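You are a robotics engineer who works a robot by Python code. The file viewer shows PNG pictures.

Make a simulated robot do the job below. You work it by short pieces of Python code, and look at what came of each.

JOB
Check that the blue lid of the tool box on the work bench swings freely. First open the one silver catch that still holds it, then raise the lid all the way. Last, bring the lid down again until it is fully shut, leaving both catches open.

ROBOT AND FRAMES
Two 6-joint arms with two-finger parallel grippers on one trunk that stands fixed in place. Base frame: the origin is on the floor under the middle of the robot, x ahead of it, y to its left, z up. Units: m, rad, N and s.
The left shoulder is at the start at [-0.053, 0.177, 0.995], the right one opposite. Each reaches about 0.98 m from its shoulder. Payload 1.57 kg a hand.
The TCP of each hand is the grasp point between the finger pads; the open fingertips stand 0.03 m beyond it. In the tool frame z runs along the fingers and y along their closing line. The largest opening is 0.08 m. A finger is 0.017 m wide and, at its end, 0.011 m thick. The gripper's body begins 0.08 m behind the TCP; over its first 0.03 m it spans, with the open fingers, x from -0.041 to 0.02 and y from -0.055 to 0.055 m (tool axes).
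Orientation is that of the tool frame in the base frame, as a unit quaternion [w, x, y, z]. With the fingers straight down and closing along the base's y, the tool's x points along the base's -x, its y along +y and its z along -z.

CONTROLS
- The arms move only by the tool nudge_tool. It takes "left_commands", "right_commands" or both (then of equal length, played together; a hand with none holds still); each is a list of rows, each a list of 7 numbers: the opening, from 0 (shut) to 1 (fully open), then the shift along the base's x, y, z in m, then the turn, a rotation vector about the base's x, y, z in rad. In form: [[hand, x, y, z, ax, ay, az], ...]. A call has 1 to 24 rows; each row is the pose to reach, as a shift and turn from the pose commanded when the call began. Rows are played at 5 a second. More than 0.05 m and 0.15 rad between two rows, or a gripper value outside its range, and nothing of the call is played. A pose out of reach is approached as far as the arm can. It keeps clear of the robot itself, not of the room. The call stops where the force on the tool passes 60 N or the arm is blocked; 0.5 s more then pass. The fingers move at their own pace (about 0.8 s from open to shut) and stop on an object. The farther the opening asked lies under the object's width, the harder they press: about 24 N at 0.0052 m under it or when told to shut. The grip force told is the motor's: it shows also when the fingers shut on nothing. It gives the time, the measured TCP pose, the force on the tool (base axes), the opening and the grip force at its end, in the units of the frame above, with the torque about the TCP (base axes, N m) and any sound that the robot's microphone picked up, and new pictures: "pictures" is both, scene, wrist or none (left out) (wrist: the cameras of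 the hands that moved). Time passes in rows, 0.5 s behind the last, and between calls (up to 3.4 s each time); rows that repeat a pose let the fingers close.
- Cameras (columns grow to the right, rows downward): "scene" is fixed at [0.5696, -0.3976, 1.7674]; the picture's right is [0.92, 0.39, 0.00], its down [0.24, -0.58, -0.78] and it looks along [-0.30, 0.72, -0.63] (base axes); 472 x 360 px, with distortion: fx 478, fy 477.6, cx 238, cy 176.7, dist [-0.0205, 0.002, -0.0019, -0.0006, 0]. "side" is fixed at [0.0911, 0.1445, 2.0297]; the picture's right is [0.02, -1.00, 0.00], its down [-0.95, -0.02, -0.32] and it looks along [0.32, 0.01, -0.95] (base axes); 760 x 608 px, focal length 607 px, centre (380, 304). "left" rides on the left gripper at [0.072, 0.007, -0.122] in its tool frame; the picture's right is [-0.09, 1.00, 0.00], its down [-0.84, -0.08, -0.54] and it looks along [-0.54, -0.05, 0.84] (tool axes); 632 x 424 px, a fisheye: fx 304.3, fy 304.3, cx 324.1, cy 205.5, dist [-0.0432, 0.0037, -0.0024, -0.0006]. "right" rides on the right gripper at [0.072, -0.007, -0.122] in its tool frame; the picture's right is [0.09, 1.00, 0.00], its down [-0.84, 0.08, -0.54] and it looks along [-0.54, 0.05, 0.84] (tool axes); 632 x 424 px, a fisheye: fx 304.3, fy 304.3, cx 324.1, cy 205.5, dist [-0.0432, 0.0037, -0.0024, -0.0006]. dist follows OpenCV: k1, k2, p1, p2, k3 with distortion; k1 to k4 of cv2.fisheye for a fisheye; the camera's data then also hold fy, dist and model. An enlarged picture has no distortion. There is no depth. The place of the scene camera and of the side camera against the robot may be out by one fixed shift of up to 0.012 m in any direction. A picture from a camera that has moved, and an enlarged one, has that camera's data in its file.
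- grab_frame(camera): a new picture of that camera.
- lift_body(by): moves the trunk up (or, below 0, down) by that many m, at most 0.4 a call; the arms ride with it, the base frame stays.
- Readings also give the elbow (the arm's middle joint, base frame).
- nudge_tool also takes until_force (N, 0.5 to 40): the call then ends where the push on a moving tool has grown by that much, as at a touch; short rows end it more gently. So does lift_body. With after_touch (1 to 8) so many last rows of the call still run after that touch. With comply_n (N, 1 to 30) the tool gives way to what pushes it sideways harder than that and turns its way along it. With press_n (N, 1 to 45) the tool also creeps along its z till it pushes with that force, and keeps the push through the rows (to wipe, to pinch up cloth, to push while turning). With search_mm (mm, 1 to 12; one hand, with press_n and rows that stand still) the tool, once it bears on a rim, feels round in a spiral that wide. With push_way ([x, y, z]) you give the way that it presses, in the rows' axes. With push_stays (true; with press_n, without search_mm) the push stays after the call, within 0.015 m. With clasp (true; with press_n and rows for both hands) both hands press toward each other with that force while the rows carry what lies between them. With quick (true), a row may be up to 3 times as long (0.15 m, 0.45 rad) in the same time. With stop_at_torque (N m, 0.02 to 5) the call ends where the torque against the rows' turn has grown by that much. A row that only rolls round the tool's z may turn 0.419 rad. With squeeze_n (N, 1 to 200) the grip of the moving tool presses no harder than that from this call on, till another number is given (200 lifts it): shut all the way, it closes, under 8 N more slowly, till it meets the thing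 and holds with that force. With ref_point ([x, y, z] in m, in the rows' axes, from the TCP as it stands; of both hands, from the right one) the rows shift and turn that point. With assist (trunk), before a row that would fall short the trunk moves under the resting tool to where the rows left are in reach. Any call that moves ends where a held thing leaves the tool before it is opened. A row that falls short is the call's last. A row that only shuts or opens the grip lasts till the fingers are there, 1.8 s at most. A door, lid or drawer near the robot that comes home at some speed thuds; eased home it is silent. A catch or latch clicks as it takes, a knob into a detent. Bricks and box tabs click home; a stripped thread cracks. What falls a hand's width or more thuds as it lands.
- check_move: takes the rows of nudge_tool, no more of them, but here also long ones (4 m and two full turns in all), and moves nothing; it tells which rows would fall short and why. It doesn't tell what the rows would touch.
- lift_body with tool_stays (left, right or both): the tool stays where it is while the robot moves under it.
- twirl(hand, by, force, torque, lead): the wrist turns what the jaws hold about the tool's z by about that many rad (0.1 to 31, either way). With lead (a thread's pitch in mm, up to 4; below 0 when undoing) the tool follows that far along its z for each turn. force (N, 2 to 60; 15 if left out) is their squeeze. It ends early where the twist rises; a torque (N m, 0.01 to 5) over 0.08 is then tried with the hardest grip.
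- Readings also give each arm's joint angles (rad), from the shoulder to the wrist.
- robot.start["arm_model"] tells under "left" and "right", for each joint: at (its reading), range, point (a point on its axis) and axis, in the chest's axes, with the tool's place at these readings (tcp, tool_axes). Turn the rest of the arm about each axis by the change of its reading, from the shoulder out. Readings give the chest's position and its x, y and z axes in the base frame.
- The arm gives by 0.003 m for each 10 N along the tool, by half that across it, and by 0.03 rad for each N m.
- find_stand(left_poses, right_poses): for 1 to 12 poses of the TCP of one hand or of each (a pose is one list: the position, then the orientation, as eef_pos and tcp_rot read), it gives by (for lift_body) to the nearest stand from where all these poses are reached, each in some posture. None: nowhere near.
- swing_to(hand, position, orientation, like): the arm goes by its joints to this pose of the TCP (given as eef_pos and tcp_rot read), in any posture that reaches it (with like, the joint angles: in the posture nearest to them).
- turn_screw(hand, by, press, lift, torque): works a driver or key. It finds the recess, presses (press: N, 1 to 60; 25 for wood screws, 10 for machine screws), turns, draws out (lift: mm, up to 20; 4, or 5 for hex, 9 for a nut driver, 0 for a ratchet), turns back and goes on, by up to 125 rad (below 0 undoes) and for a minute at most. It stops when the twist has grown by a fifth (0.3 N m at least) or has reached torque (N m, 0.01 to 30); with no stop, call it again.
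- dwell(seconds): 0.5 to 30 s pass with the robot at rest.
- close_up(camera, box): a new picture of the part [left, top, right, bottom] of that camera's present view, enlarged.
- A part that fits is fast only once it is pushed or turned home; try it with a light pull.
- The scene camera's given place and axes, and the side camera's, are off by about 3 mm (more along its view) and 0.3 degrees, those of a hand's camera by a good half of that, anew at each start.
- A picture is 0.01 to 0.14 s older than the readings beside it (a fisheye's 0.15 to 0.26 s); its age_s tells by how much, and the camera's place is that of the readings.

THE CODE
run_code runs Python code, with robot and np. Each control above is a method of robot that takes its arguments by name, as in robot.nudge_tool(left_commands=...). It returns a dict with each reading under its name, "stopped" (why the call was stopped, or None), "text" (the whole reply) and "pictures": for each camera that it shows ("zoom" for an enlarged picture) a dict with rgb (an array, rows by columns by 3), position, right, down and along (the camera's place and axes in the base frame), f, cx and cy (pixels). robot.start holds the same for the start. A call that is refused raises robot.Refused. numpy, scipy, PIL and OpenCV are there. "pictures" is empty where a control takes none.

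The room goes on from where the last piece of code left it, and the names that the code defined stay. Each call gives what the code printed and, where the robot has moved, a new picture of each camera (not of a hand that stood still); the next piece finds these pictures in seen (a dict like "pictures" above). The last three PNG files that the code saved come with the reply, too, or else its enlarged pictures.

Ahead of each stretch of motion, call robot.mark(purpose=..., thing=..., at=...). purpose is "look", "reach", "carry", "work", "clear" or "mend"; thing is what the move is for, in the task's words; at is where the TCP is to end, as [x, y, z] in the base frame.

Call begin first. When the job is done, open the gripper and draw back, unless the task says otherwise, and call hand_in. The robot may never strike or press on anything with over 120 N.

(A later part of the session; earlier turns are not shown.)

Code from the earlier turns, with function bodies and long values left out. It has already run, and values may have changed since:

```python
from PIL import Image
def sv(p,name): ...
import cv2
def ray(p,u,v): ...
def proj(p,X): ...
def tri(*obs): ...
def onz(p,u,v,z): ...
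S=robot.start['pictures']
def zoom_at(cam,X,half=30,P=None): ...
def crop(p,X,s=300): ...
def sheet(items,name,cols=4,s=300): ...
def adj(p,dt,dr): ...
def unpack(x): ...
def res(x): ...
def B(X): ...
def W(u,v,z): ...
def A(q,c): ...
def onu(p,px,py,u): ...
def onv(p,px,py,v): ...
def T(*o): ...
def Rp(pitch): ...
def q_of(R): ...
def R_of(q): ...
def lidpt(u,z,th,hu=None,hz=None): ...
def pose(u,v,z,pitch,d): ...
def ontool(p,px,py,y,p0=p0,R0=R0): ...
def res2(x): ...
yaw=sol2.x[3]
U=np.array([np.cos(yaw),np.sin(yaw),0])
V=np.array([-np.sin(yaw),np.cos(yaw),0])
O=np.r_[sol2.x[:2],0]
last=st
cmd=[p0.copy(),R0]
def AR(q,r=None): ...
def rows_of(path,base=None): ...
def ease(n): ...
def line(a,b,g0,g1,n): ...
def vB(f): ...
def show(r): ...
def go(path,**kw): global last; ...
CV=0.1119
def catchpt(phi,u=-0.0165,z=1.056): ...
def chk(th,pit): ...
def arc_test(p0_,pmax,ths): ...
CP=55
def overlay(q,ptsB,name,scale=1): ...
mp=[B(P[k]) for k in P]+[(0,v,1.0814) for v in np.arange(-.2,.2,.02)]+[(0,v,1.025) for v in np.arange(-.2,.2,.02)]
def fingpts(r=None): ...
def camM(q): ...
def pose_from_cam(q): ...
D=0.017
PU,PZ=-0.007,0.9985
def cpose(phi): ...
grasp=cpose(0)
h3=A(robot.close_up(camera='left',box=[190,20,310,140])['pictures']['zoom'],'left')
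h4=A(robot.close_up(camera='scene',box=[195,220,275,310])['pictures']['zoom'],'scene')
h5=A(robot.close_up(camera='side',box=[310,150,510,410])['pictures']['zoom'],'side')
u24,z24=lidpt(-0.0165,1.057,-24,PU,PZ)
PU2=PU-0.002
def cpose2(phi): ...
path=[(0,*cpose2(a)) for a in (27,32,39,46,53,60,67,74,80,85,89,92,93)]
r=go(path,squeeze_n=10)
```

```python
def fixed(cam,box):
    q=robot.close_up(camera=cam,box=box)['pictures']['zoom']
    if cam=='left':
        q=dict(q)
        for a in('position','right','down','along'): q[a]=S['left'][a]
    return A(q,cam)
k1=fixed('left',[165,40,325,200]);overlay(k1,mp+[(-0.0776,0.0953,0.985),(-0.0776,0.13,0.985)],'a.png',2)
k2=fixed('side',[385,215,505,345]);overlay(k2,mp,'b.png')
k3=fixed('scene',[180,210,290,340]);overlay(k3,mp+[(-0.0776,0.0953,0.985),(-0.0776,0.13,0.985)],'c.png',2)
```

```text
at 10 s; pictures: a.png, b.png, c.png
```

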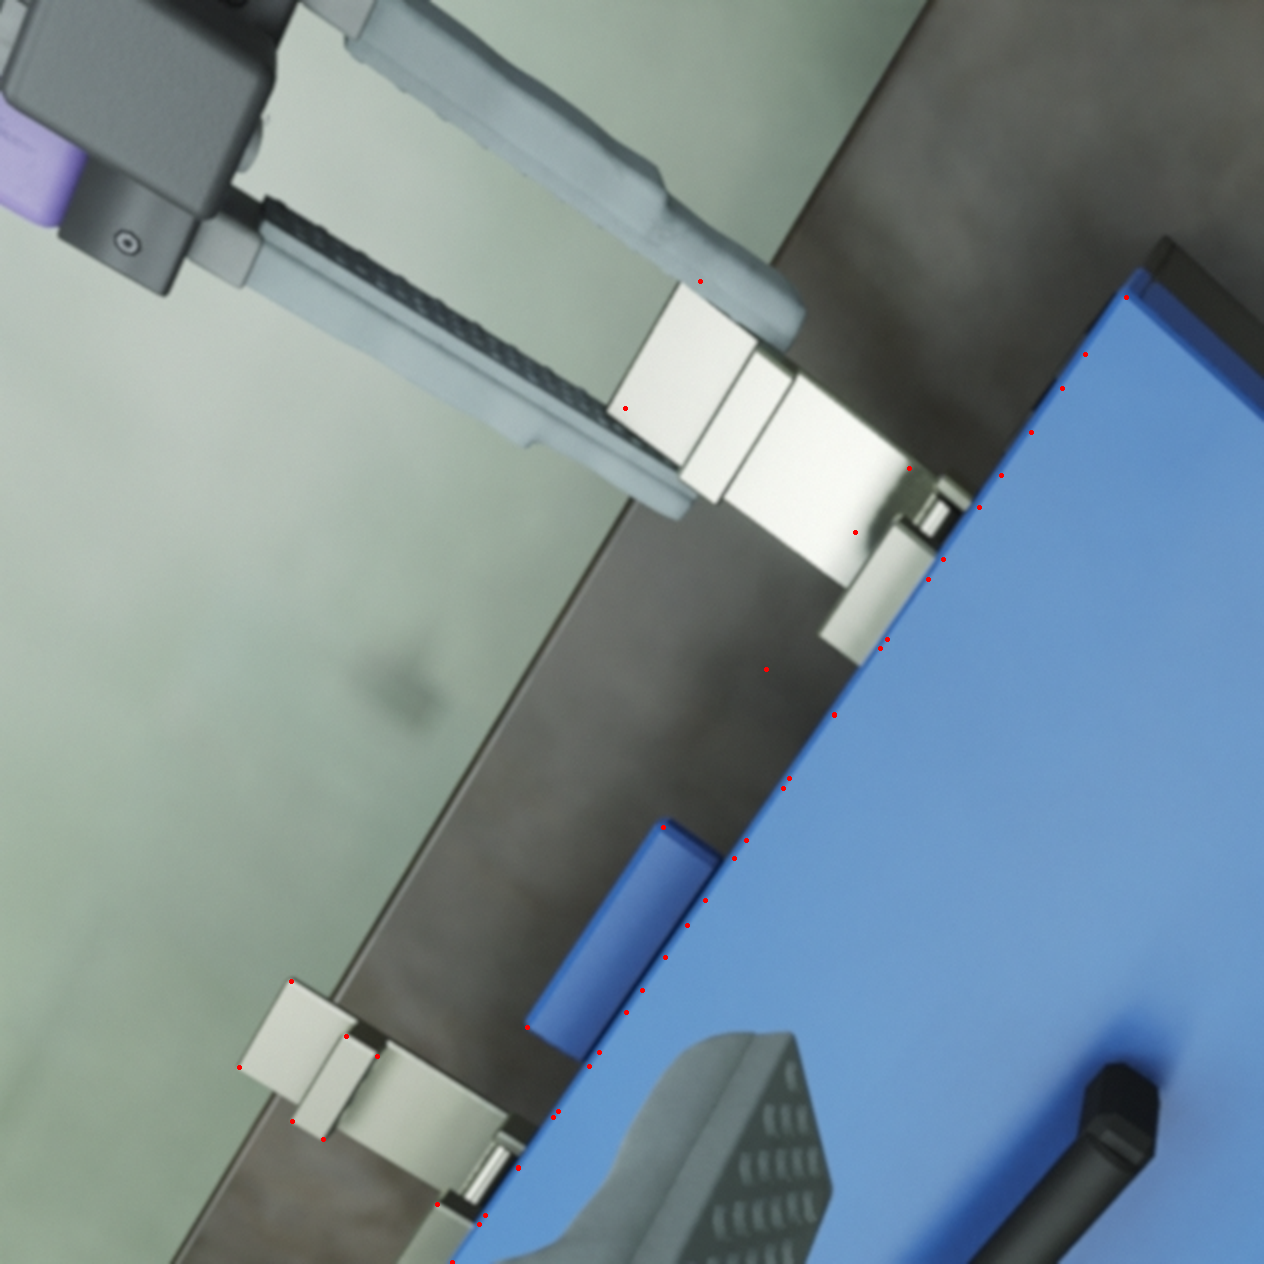

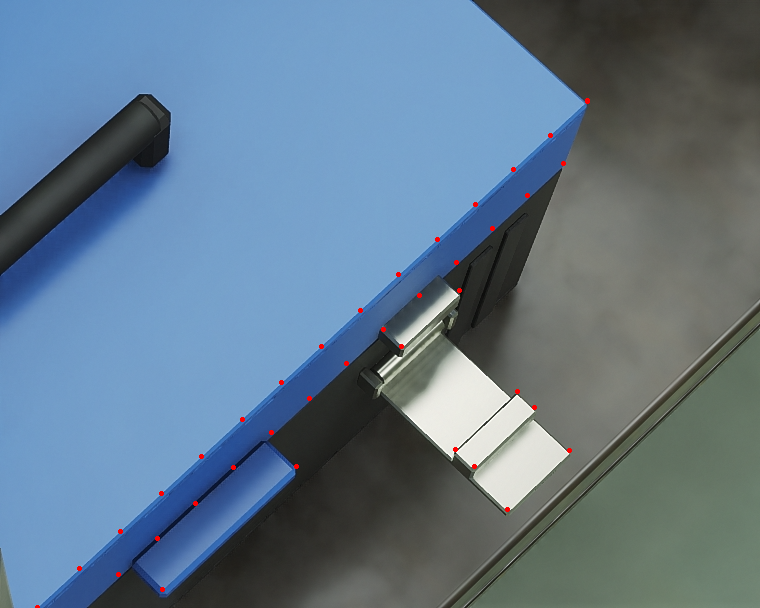

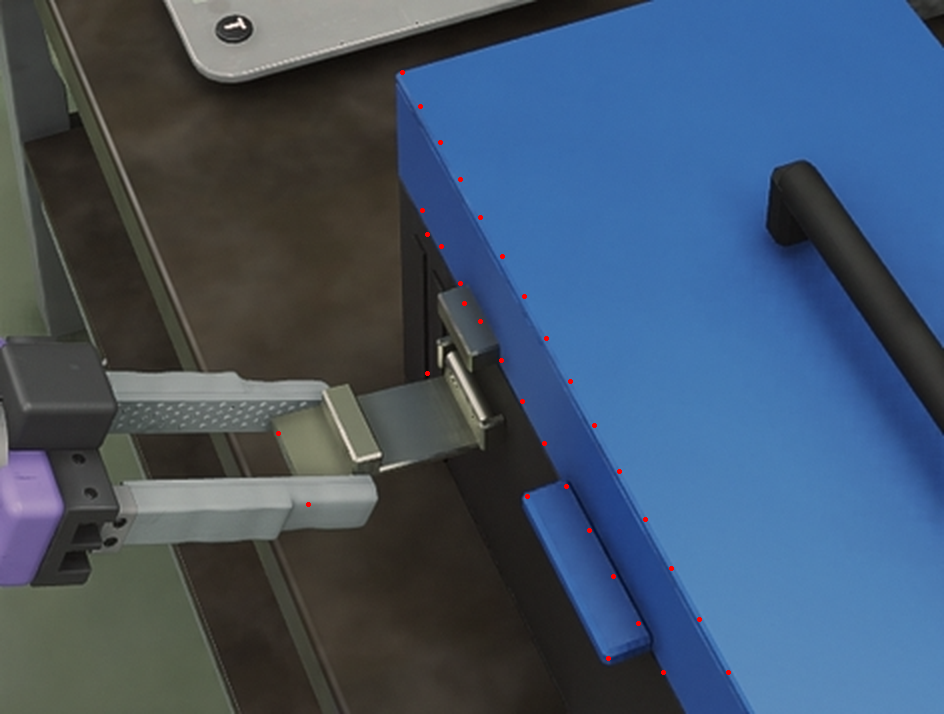

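```python
from scipy.interpolate import CubicSpline, PchipInterpolator
O=O-0.001*U+0.0007*V;yaw+=0.004
U=np.array([np.cos(yaw),np.sin(yaw),0]);V=np.array([-np.sin(yaw),np.cos(yaw),0])
LP=10;DL=0.0205;GU,GZ=-0.0135,1.0335
preL=pose(GU,0.0005,GZ,LP,DL+0.022)
b0=B(cmd[0]);b1=B(preL[0]);print(b0,b1)
key=np.array([list(b0)+[24.7],[b0[0]+0.003,b0[1]-0.002,1.028,22],[-0.075,0.075,1.046,18],[-0.063,0.02,1.044,12],list(b1)+[LP]])
sp=PchipInterpolator([0,0.25,0.52,0.85,1],key)
path=[]
for s in ease(12):
    k=sp(s);path.append((min(1,0.7+s),W(*k[:3]),Rp(k[3])))
print(robot.check_move(right_commands=rows_of(path))['text'])
robot.mark(purpose='clear',thing='silver catch',at=list(map(float,cmd[0])))
r=go([(0.68,*cmd)])
robot.mark(purpose='reach',thing='blue lid of the tool box',at=list(map(float,pose(GU,0.0005,GZ,LP,DL)[0])))
r=go(path);print(r['right_joint angles'])
```

```text
[-0.0802  0.1118  0.9949] [-0.0554  0.0005  1.0409]
every row is in reach
stopped None | tcp [-0.0828  0.1131  0.995 ] pitch 24.7 y [ 0.003  1.    -0.001] | F [-0.7071  0.005   0.1   ] T [ 0.    0.   -0.01] | w 0.0537 0.0
stopped None | tcp [-0.0552  0.0017  1.0407] pitch 10.3 y [-0.004   1.     -0.0016] | F [-0.0682  0.354   0.3   ] T [ 0.0495  0.0067 -0.01  ] | w 0.0801 0.0
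[-0.389, -0.192, 0.0, 2.323, 1.365, 0.401, -1.482]
at 13 s; pictures: scene, right, side
```

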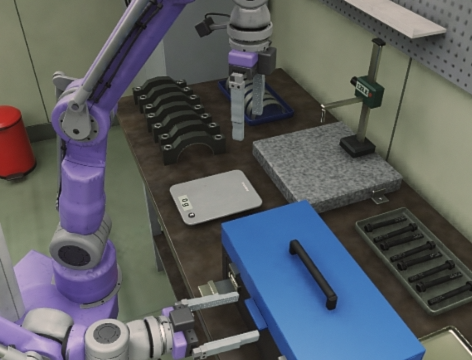

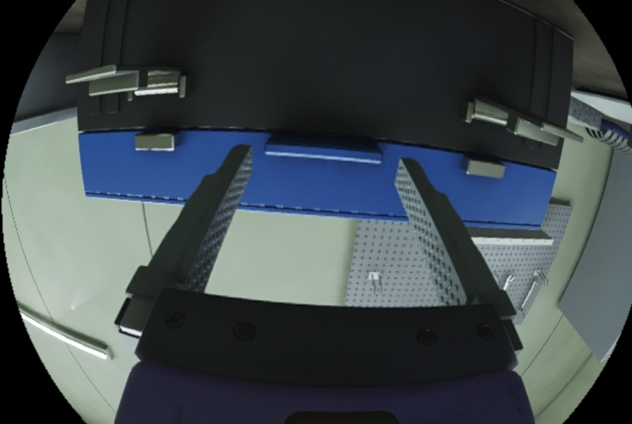

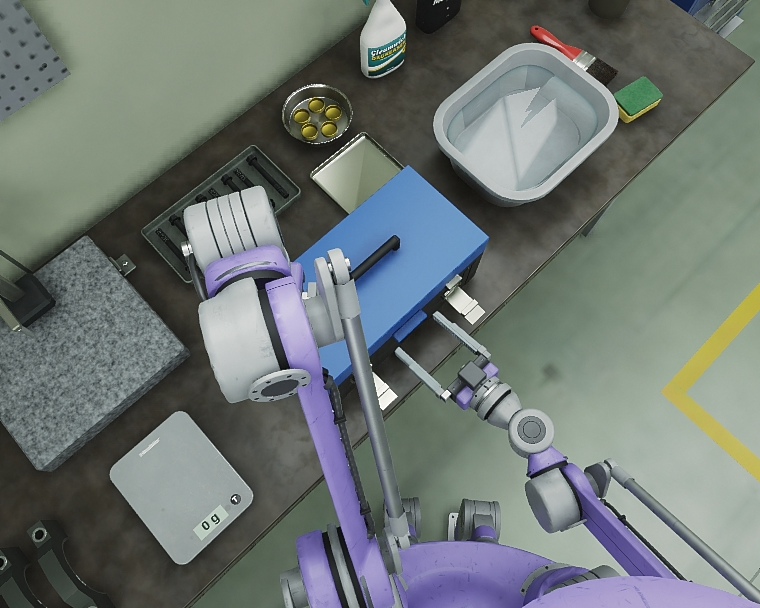

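```python
m1=fixed('left',[180,100,260,185]);sv(m1,'a.png')
m2=fixed('scene',[210,280,290,350]);Image.fromarray(m2['rgb']).resize((944,714),Image.LANCZOS).save('b.png')
m3r=robot.close_up(camera='right',box=[230,100,420,230])['pictures']['zoom'];m3=AR(m3r);sv(m3,'c.png')
print(B(pose_from_cam(m3r)[0]),B(cmd[0]))
```

```text
[-0.0545  0.0024  1.0437] [-0.0554  0.0005  1.0409]
at 13 s; pictures: a.png, b.png, c.png
```

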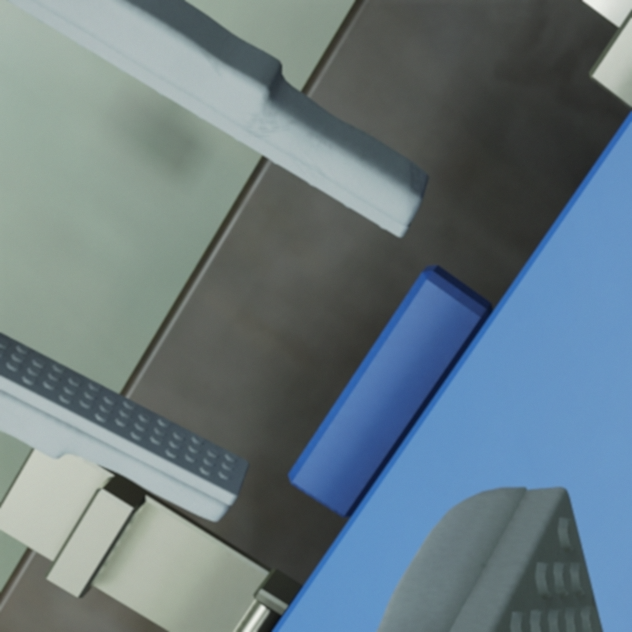

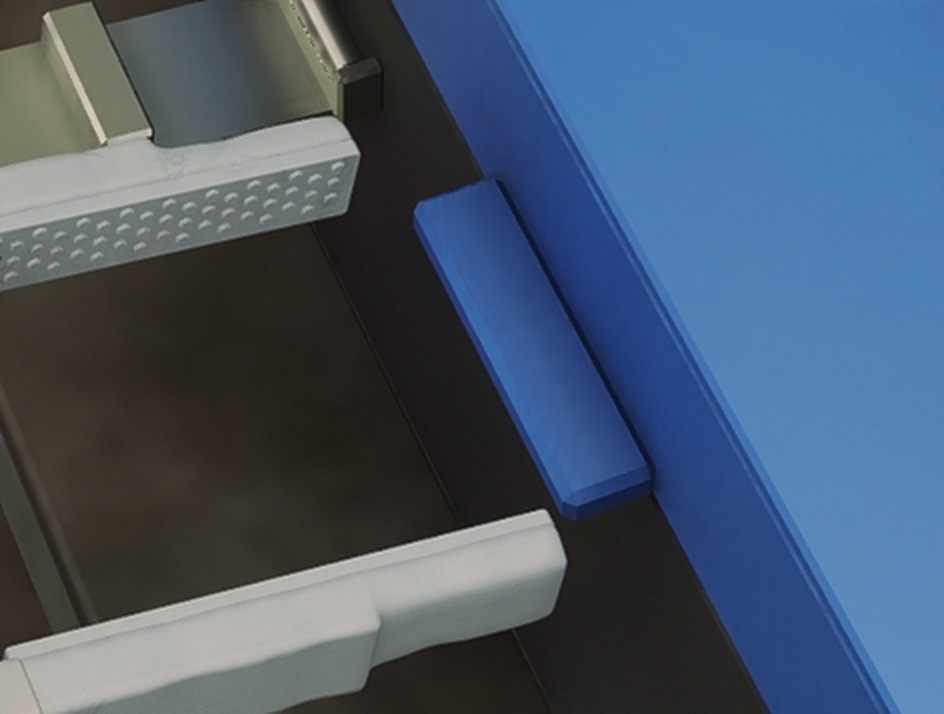

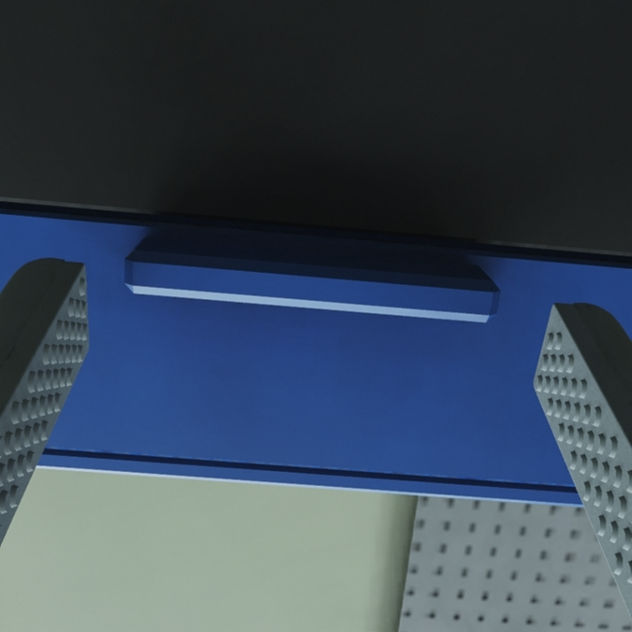

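```python
print('L finger top',T((m1,402,237),(m2,180.5,77)),T((m1,402,237),(m2,180.5,77),(m3,533,387)))
print('R finger top',T((m1,237,498),(m2,273.5,254.5)),T((m1,237,498),(m2,273.5,254.5),(m3,89,352)))
print('R finger bot',T((m1,248,462),(m3,85,263)))
print('L finger bot',T((m2,173.5,106),(m3,554,303)))
print('lip L top',T((m1,426,272),(m2,208,102.5)),T((m1,426,272),(m2,208,102.5),(m3,491,318)))
print('lip R top',T((m1,291,481),(m2,283.5,252.5)),T((m1,291,481),(m2,283.5,252.5),(m3,131,289)))
print('lip front',onu(m3,133,261,-0.018),onu(m3,131,285,-0.018),onu(m3,135,293,-0.0165))
print('seam',onu(m3,100,208,0),onu(m3,100,222,0))
```

```text
L finger top (array([-0.0253,  0.0423,  1.045 ]), array([0.0003, 0.0003])) (array([-0.0255,  0.0428,  1.0458]), array([0.   , 0.001, 0.001]))
R finger top (array([-0.0245, -0.0399,  1.0461]), array([0.0003, 0.0003])) (array([-0.0245, -0.0394,  1.0466]), array([0.0002, 0.0007, 0.0007]))
R finger bot (array([-0.028 , -0.0391,  1.0301]), array([0.0004, 0.0004]))
L finger bot (array([-0.028 ,  0.043 ,  1.0293]), array([0.0008, 0.0008]))
lip L top (array([-0.0175,  0.0343,  1.0357]), array([0.0002, 0.0002])) (array([-0.0175,  0.0348,  1.0358]), array([0.0004, 0.0006, 0.0008]))
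lip R top (array([-0.0173, -0.0341,  1.0353]), array([0.0001, 0.0001])) (array([-0.0173, -0.0334,  1.0359]), array([0.0003, 0.0009, 0.001 ]))
lip front [-0.018  -0.032   1.0309] [-0.018  -0.0323  1.0354] [-0.0165 -0.0318  1.0372]
seam [ 0.     -0.0415  1.0247] [-0.     -0.0415  1.0274]
at 13 s; pictures: none, as the robot has not moved
```

```python
HU,HZ=0.202,1.025
LV=-0.0004
def lpose(th,dr=0.0,dv=0.0):
    u,z=lidpt(GU-dr,GZ,th);return pose(u,LV+dv,z,min(31,LP+0.2*max(th,0)),DL)
def lforce(th,r=None):
    F=vB((r or last)['right_ft_force']);t=np.radians(th)
    print('th',th,'radial(out) %.1f tangential(open) %.1f side %.1f'%(-F[0]*np.cos(t)+F[2]*np.sin(t),F[0]*np.sin(t)+F[2]*np.cos(t),F[1]))
g=lpose(0)
print(robot.check_move(right_commands=rows_of([(1,*lpose(a)) for a in range(0,121,6)]))['text'])
r=go(line(cmd,g,1,1,4)+[(0,*g)],squeeze_n=16)
if r['stopped'] is None and 0.064<r['right_gripper_width']<0.074:
    robot.mark(purpose='work',thing='blue lid of the tool box',at=list(map(float,lpose(105)[0])))
    r=go([(0,*lpose(a)) for a in (1,3,6,10,14,18,22,25)]);lforce(25)
    print(r['text'])
```

```text
every row is in reach
stopped None | tcp [-0.0355  0.0001  1.0366] pitch 10.3 y [ 0.0029  1.     -0.0016] | F [-1.1965  0.7863  0.2   ] T [-0.0143 -0.0282 -0.15  ] | w 0.0699 14.4
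stopped None | tcp [-0.0114 -0.0007  1.1289] pitch 15.2 y [0.0064 1.     0.001 ] | F [-1.2106 -1.1935 -1.4   ] T [ 0.0282 -0.0143  0.32  ] | w 0.0701 14.1
th 25 radial(out) 0.5 tangential(open) -1.8 side -1.2
time_s: 17.4
left_eef_pos: [0.3055, 0.2785, 1.347]
left_tcp_rot: [0.0, -0.001, 1.0, 0.001]
left_ft_force: [0.1, 0.5, 0.1]
left_ft_torque: [0.01, 0.0, 0.02]
left_gripper_width: 0.0802
left_grasp_force: 0.0
left_joint angles: [0.358, 0.105, 0.0, 0.522, 0.049, 1.44, -0.361]
left_elbow: [0.0281, 0.1862, 1.3303]
right_eef_pos: [0.3918, 0.109, 1.1289]
right_tcp_rot: [0.561, -0.304, 0.734, 0.233]
right_ft_force: [0.0, -1.7, -1.4]
right_ft_torque: [0.03, 0.01, 0.32]
right_gripper_width: 0.0701
right_grasp_force: 14.1
right_joint angles: [-0.475, -0.307, 0.0, 1.881, 1.045, 0.333, -1.169]
right_elbow: [-0.0989, -0.2256, 1.3321]
right joints allow a turn about the tool's z of: [4.189, -1.745]
trunk travel left (down, up): [-0.278, 0.05]
chest position: [-0.0822, -0.0004, 0.9993]
chest axes: [[0.9902, 0.0, -0.1397], [0.0, 1.0, 0.0004], [0.1397, -0.0004, 0.9902]]
at 17 s; pictures: scene, right, side
```

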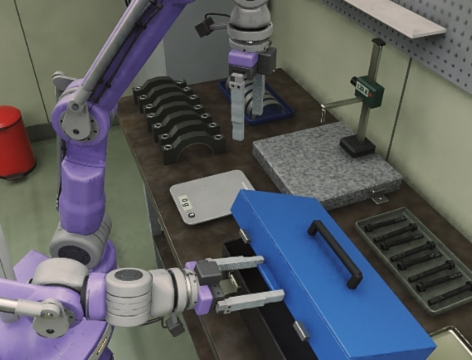

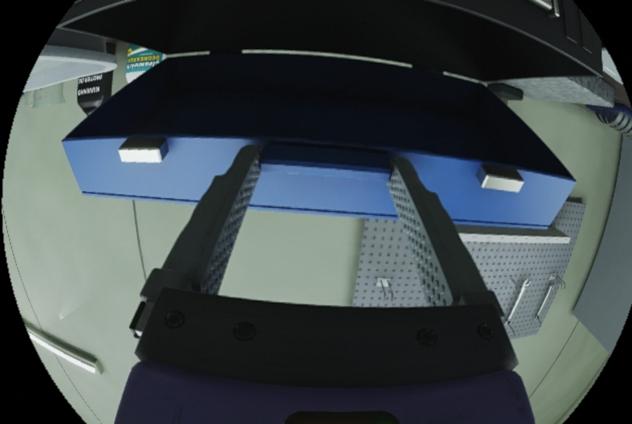

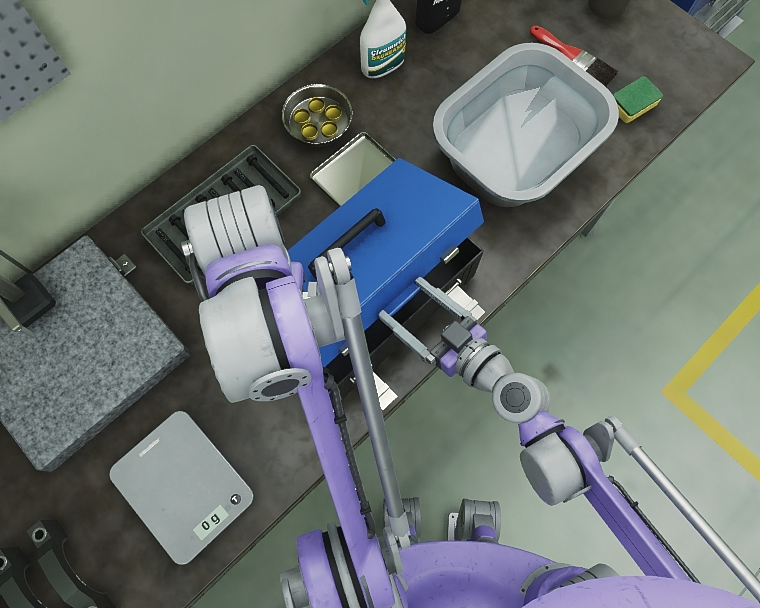

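```python
def lidsheet(th,name):
    its=[]
    for lab,cam,(u,v,z) in [('FL','scene',(0,.2,1.0814)),('BL','scene',(.199,.2,1.0814)),('FLb','scene',(0,.2,1.026)),('FL','left',(0,.2,1.0814)),('FR','side',(0,-.2,1.0814)),('BR','side',(.199,-.2,1.0814)),('FRb','side',(0,-.2,1.026)),('body','side',(0,-.2,1.025))]:
        uu,zz=lidpt(u,z,th if lab!='body' else 0,HU,HZ+0.001);X=W(uu,v,zz)
        Pc=A(S[cam],cam);x,y=proj(Pc,X)[0];H,Wd=Pc['rgb'].shape[:2];half=40
        l=int(max(0,min(Wd-2*half,x-half)));t=int(max(0,min(H-2*half,y-half)))
        q=crop(fixed(cam,[l,t,l+2*half,t+2*half]),X);q['rgb']=q['rgb'].copy()
        x,y=proj(q,X)[0];cv2.circle(q['rgb'],(int(round(x)),int(round(y))),1,(255,0,0),-1)
        its.append((lab+' '+cam,q))
    return sheet(its,name)
s25=lidsheet(25,'a.png')
n1=fixed('scene',[225,240,305,320]);Image.fromarray(n1['rgb']).resize((944,714),Image.LANCZOS).save('b.png')
n2=AR(robot.close_up(camera='right',box=[150,20,510,200])['pictures']['zoom'])
Image.fromarray((255*(n2['rgb']/255.)**0.5).astype(np.uint8)).resize((1264,1264),Image.LANCZOS).save('c.png')
```

```text
at 17 s; pictures: a.png, b.png, c.png
```

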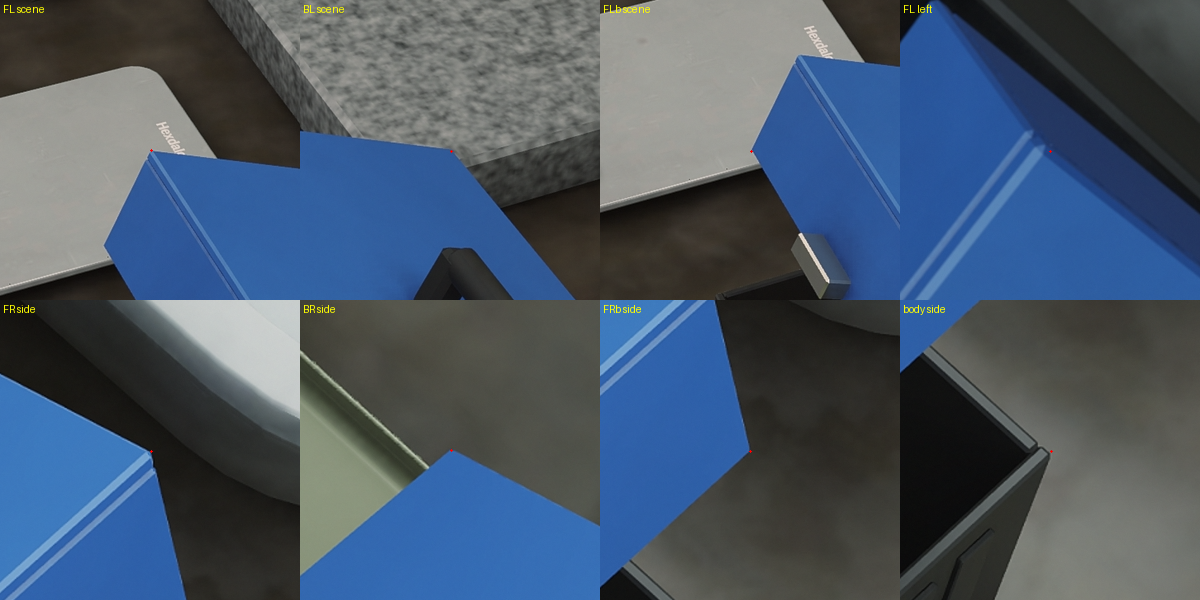

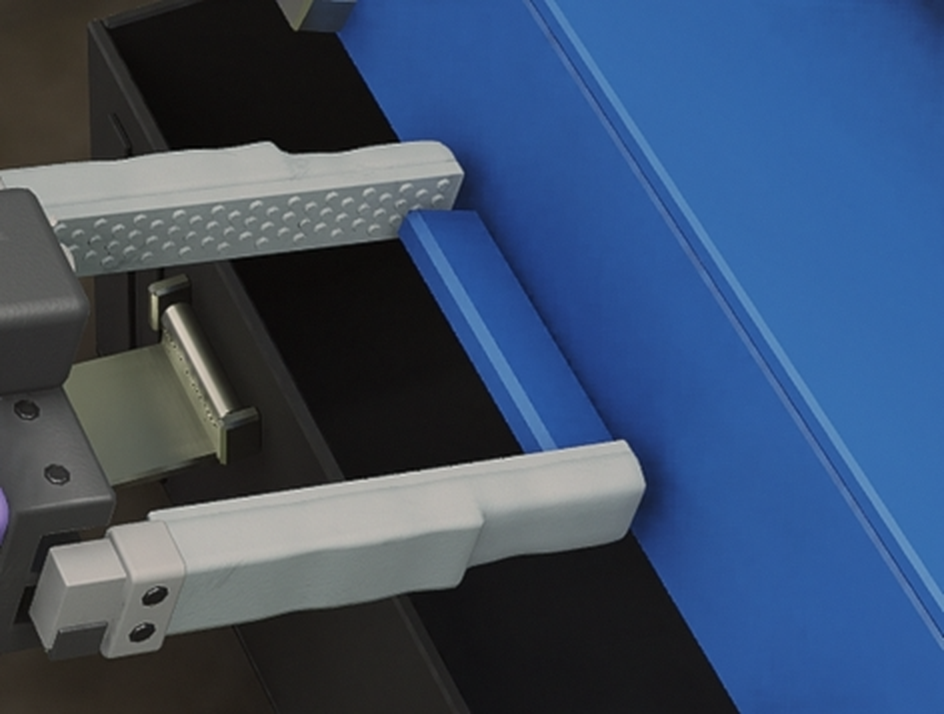

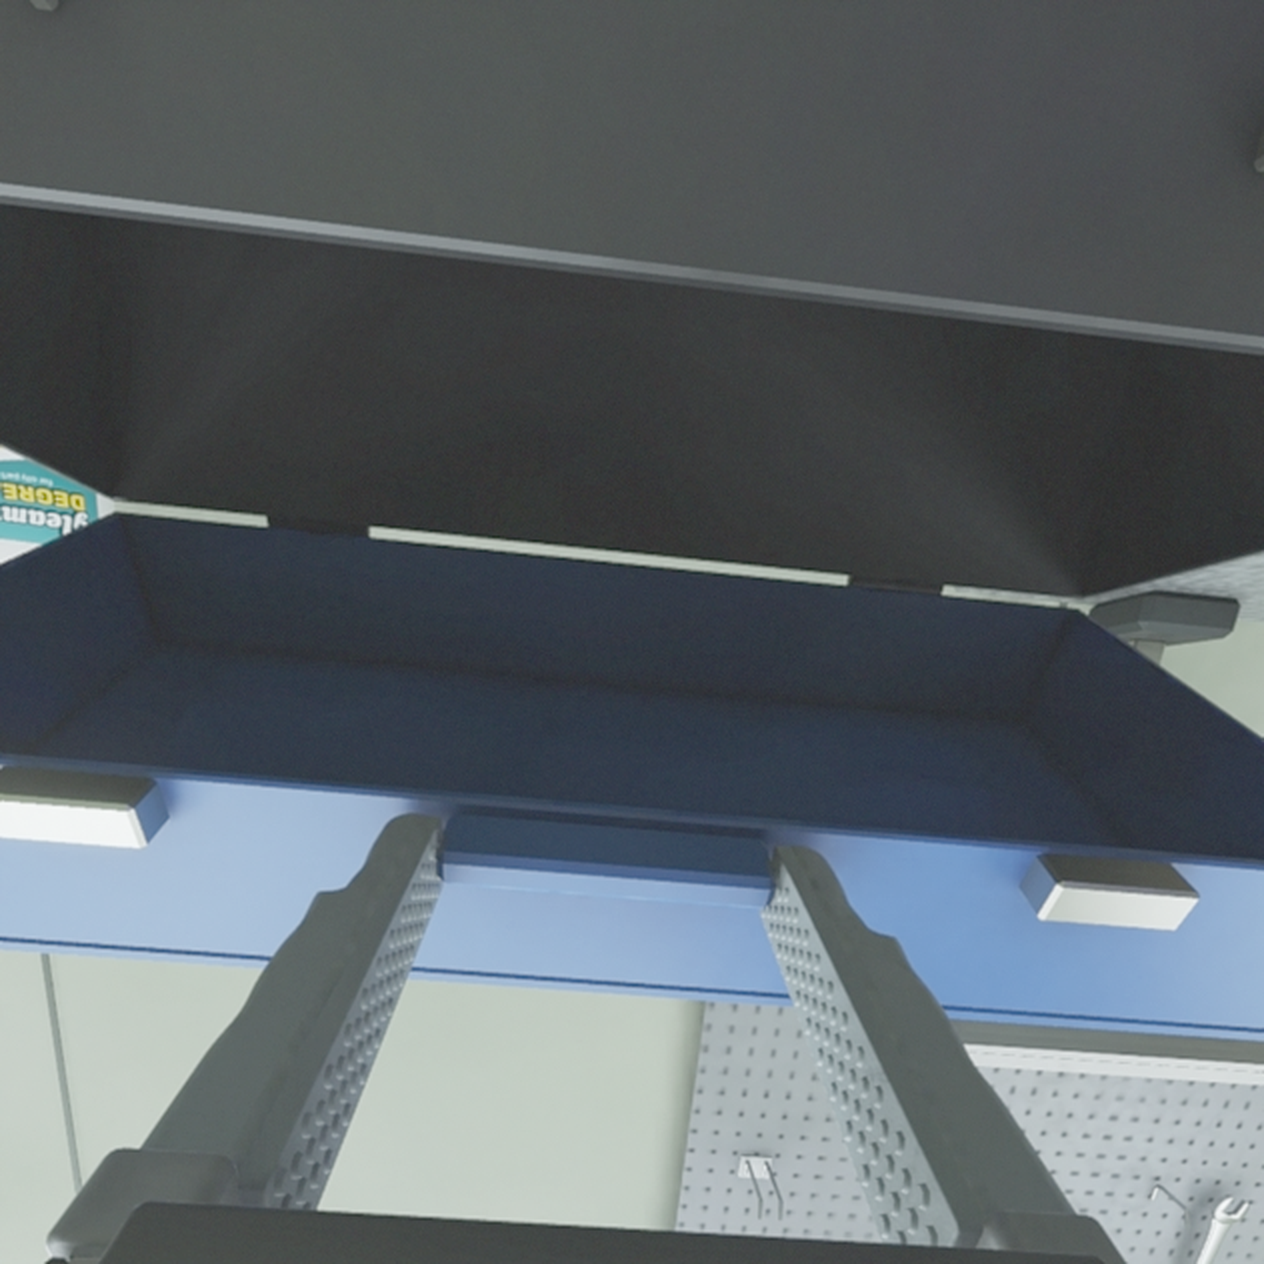

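```python
HU=0.204;LV=-0.0007
r=go([(0,*lpose(a)) for a in (27,31,36,41,46,51,56,61,65,68,70)]);lforce(70)
s70=lidsheet(70,'a.png')
def gripzoom(name,cam='scene',half=35):
    x,y=proj(A(S[cam],cam),cmd[0]+cmd[1].apply([0,0,DL]))[0]
    q=fixed(cam,[int(x-half),int(y-half),int(x+half),int(y+half)]);Image.fromarray(q['rgb']).resize((q['rgb'].shape[1]*2,q['rgb'].shape[0]*2),Image.LANCZOS).save(name);return q
n1=gripzoom('b.png')
```

```text
stopped None | tcp [ 0.1174 -0.0006  1.2406] pitch 24.6 y [0.004  1.     0.0009] | F [-0.0902 -2.7571 -0.4   ] T [-0.1195  0.1069 -0.26  ] | w 0.0702 14.8
th 70 radial(out) -0.3 tangential(open) -0.2 side -2.8
at 20 s; pictures: scene, right, side, a.png, b.png
```

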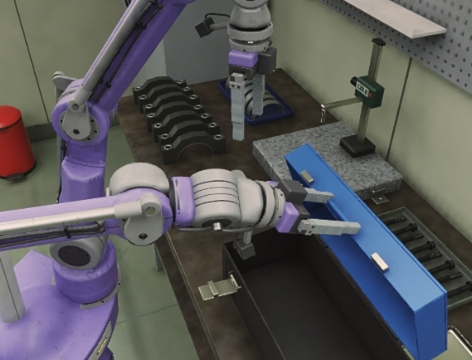

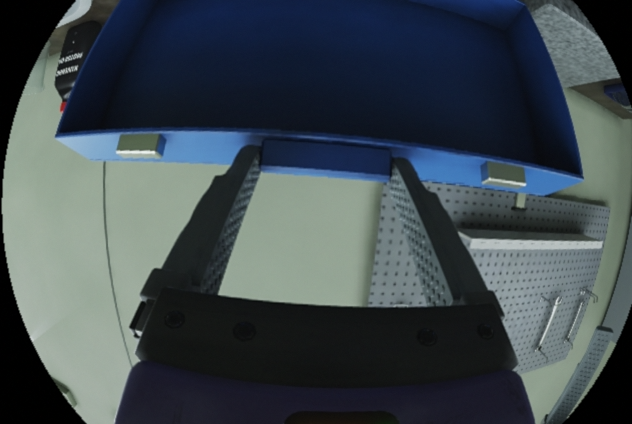

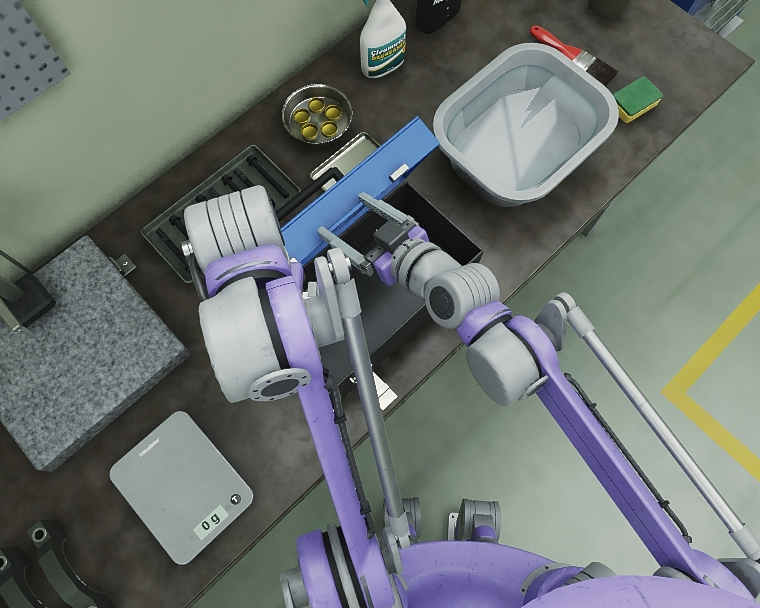

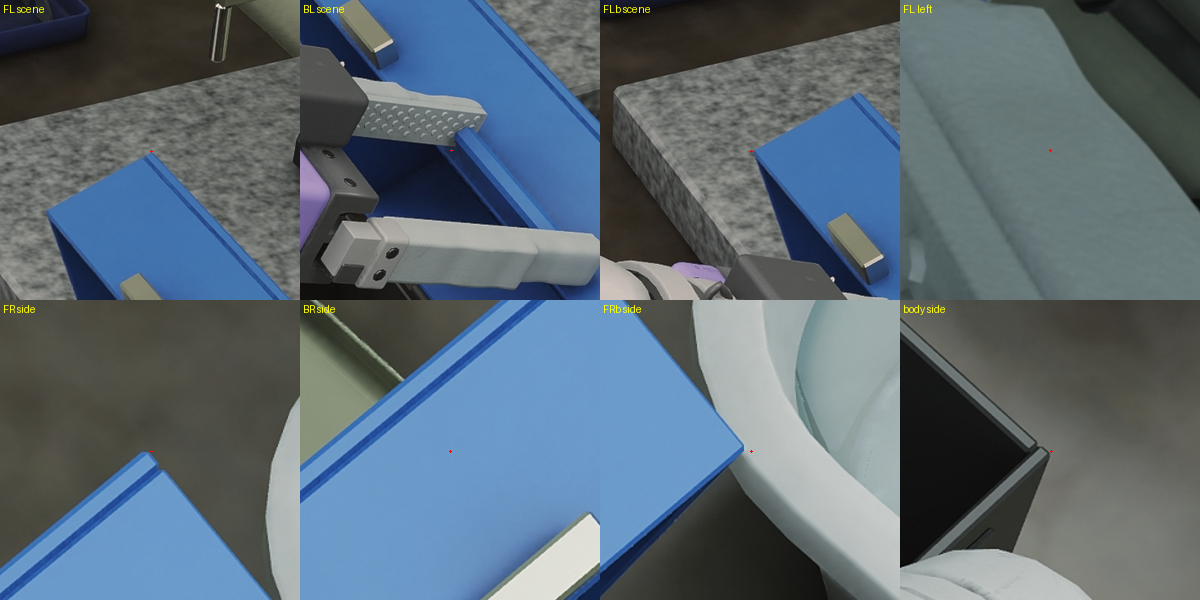

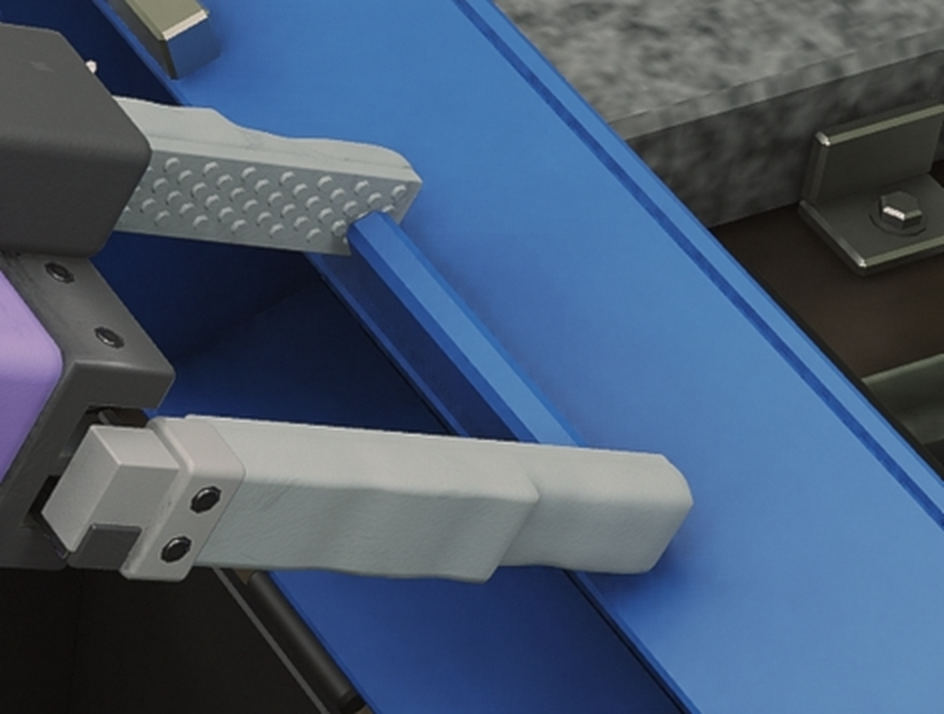

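```python
def lp(th,dr=0):
    u,z=lidpt(GU,GZ,th);return lpose(th,dr,-0.0065*(u-GU))
r=go([(0,*lp(a)) for a in (72,76,80,84,87,88)]);lforce(88)
r=go([(0,*lp(a)) for a in np.arange(89.25,103.1,1.25)],until_force=1.2)
def th_now(r=None):
    r=r or last;b=B(np.array(r['right_eef_pos'])+R_of(r['right_tcp_rot']).apply([0,0,DL]))
    return np.degrees(np.arctan2(b[2]-HZ,HU-b[0])-np.arctan2(GZ-HZ,HU-GU)),np.hypot(b[2]-HZ,HU-b[0])-np.hypot(GZ-HZ,HU-GU)
th=th_now()[0];print(th_now());lforce(th);print(r['text'])
sx=lidsheet(th,'a.png');n1=gripzoom('b.png')
```

```text
stopped None | tcp [ 0.1877 -0.0014  1.2511] pitch 27.9 y [0.0041 1.     0.    ] | F [ 1.2928  2.8194 -4.3   ] T [0.0711 0.0561 0.25  ] | w 0.0702 14.4
th 88 radial(out) -4.3 tangential(open) 1.1 side 2.8
stopped stopped in row 3 (right hand): the force on the tool changed by as much as was asked; the commanded pose now lies on the row's line, as far along as the tool got | tcp [ 0.1916 -0.0009  1.2515] pitch 27.9 y [0.0041 1.     0.    ] | F [ 1.6378  1.6148 -0.7   ] T [-0.0498 -0.0491 -0.29  ] | w 0.0702 15.2
(np.float64(89.27333196542806), np.float64(-0.0006903199239967905))
th 89.27333196542806 radial(out) -0.7 tangential(open) 1.6 side 1.6
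time_s: 22.8
left_eef_pos: [0.3052, 0.2802, 1.3469]
left_tcp_rot: [0.0, -0.001, 1.0, 0.001]
left_ft_force: [0.3, 0.0, -0.2]
left_ft_torque: [-0.01, -0.01, 0.0]
left_gripper_width: 0.0802
left_grasp_force: 0.0
left_joint angles: [0.358, 0.103, 0.0, 0.522, 0.049, 1.44, -0.361]
left_elbow: [0.0281, 0.1862, 1.3303]
right_eef_pos: [0.5345, 0.2534, 1.2515]
right_tcp_rot: [0.476, -0.329, 0.791, 0.198]
right_ft_force: [0.0, 2.3, -0.7]
right_ft_torque: [0.0, -0.07, -0.29]
right_gripper_width: 0.0702
right_grasp_force: 15.2
right_joint angles: [-0.635, 0.257, 0.0, 1.295, 0.26, 0.4, -0.387]
right_elbow: [0.061, -0.1262, 1.3153]
right joints allow a turn about the tool's z of: [3.316, -2.618]
trunk travel left (down, up): [-0.278, 0.05]
chest position: [-0.0824, 0.0004, 0.9993]
chest axes: [[0.9902, -0.0001, -0.1394], [0.0, 1.0, -0.0004], [0.1394, 0.0004, 0.9902]]
stopped in row 3 (right hand): the force on the tool changed by as much as was asked; the commanded pose now lies on the row's line, as far along as the tool got
at 23 s; pictures: scene, right, side, a.png, b.png
```

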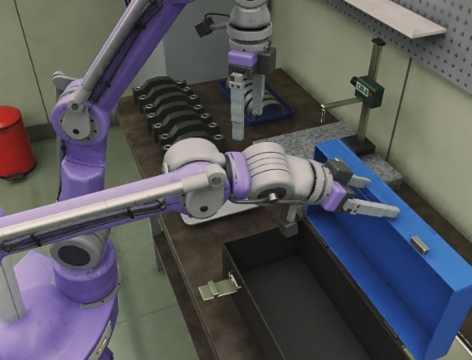

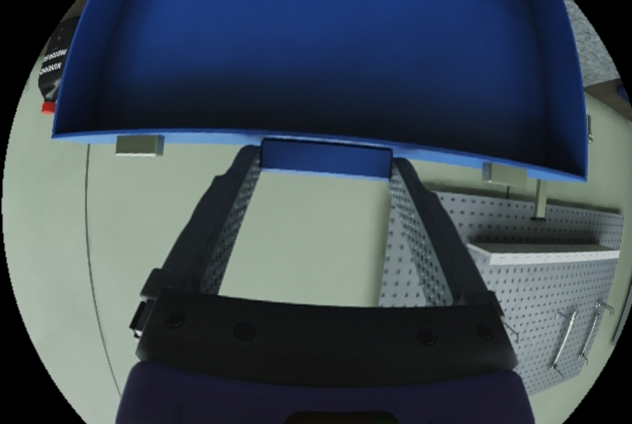

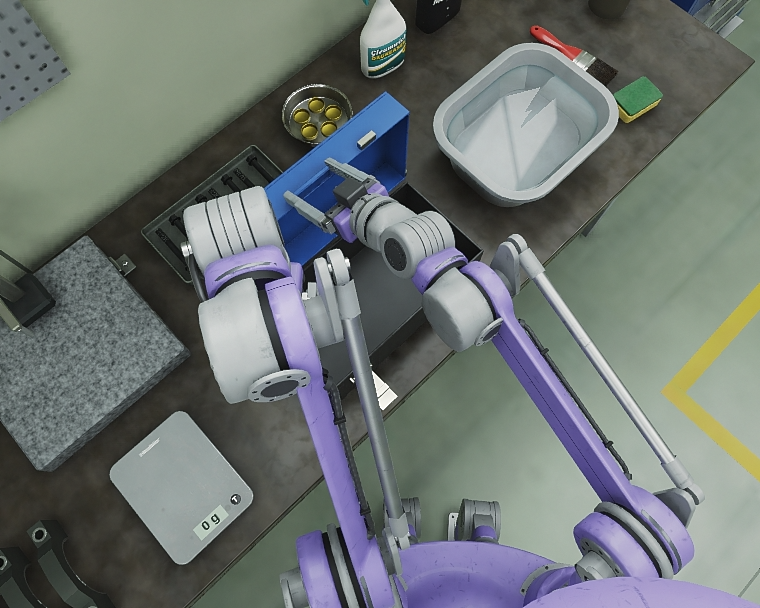

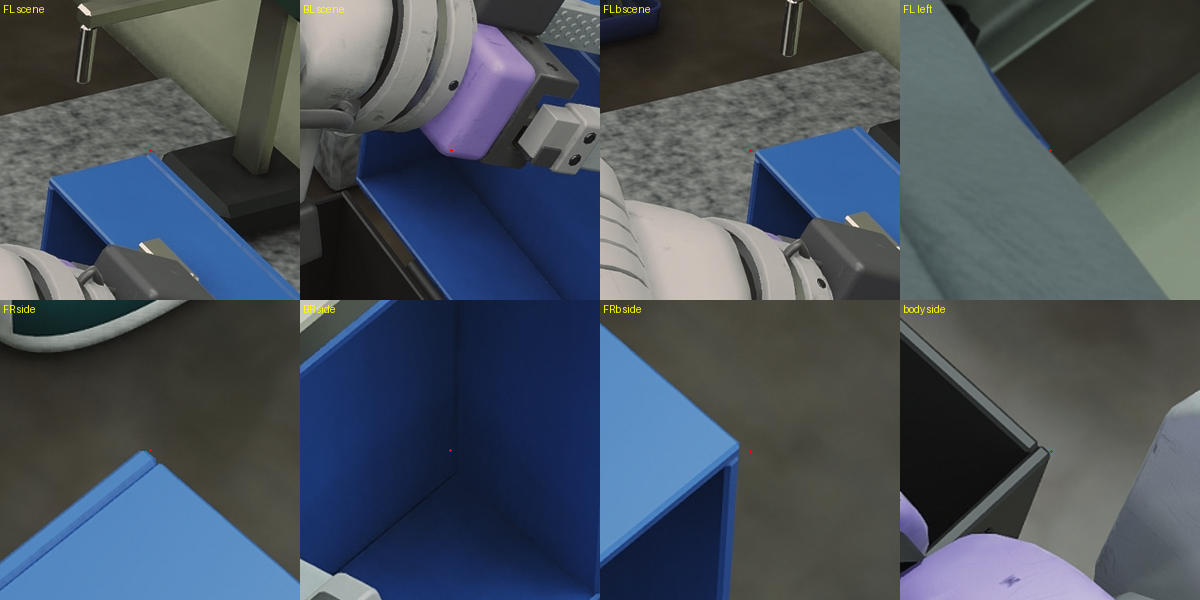

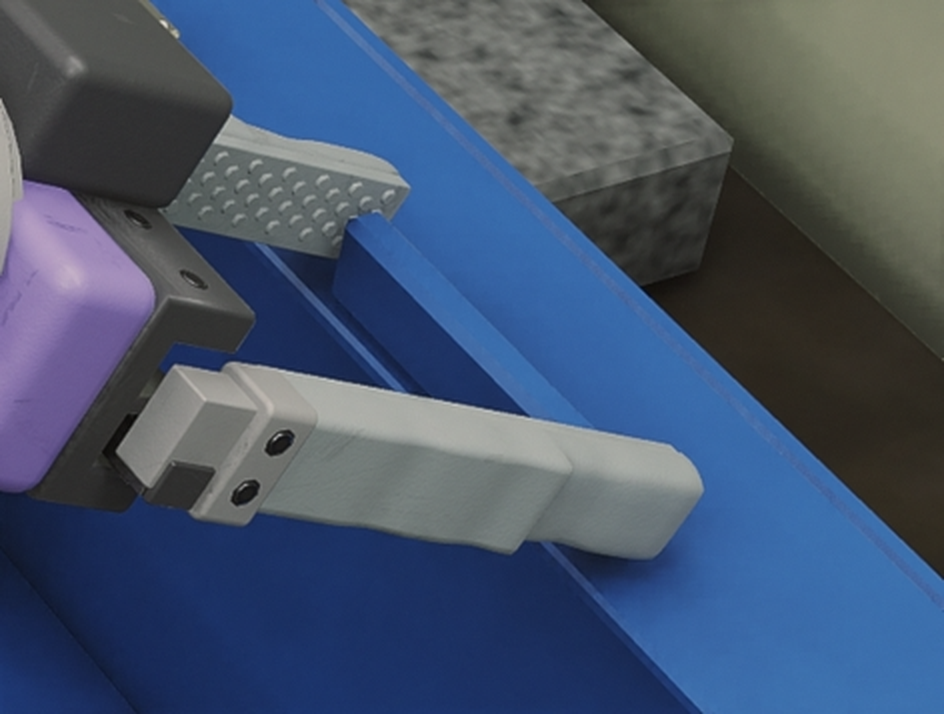

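```python
cmd[:]=list(lp(th))
def lp2(a):
    u,z=lidpt(GU,GZ,a);s=np.clip((a-60)/35,0,1.5)
    return lpose(a,-0.0006*s,-0.005*(u-GU))
r=go([(0,*lp2(a)) for a in np.arange(90.5,105.6,1.25)],until_force=3.0)
th=th_now()[0];print(th_now());lforce(th);print(r['text'].split('\n')[-3:])
sx=lidsheet(th,'a.png');n1=gripzoom('b.png')
```

```text
stopped stopped in row 2 (right hand): the force on the tool changed by as much as was asked; the commanded pose now lies on the row's line, as far along as the tool got | tcp [ 0.192  -0.001   1.2516] pitch 28.0 y [ 0.0057  1.     -0.0012] | F [1.705  1.1193 0.8   ] T [ 0.0846 -0.043   0.18  ] | w 0.0701 14.5
(np.float64(89.36186239035663), np.float64(-0.0006103059773547859))
th 89.36186239035663 radial(out) 0.8 tangential(open) 1.7 side 1.1
['chest position: [-0.0824, 0.0002, 0.9993]', 'chest axes: [[0.9902, 0.0, -0.1395], [0.0, 1.0, -0.0002], [0.1395, 0.0002, 0.9902]]', "stopped in row 2 (right hand): the force on the tool changed by as much as was asked; the commanded pose now lies on the row's line, as far along as the tool got"]
at 24 s; pictures: scene, side, a.png, b.png
```

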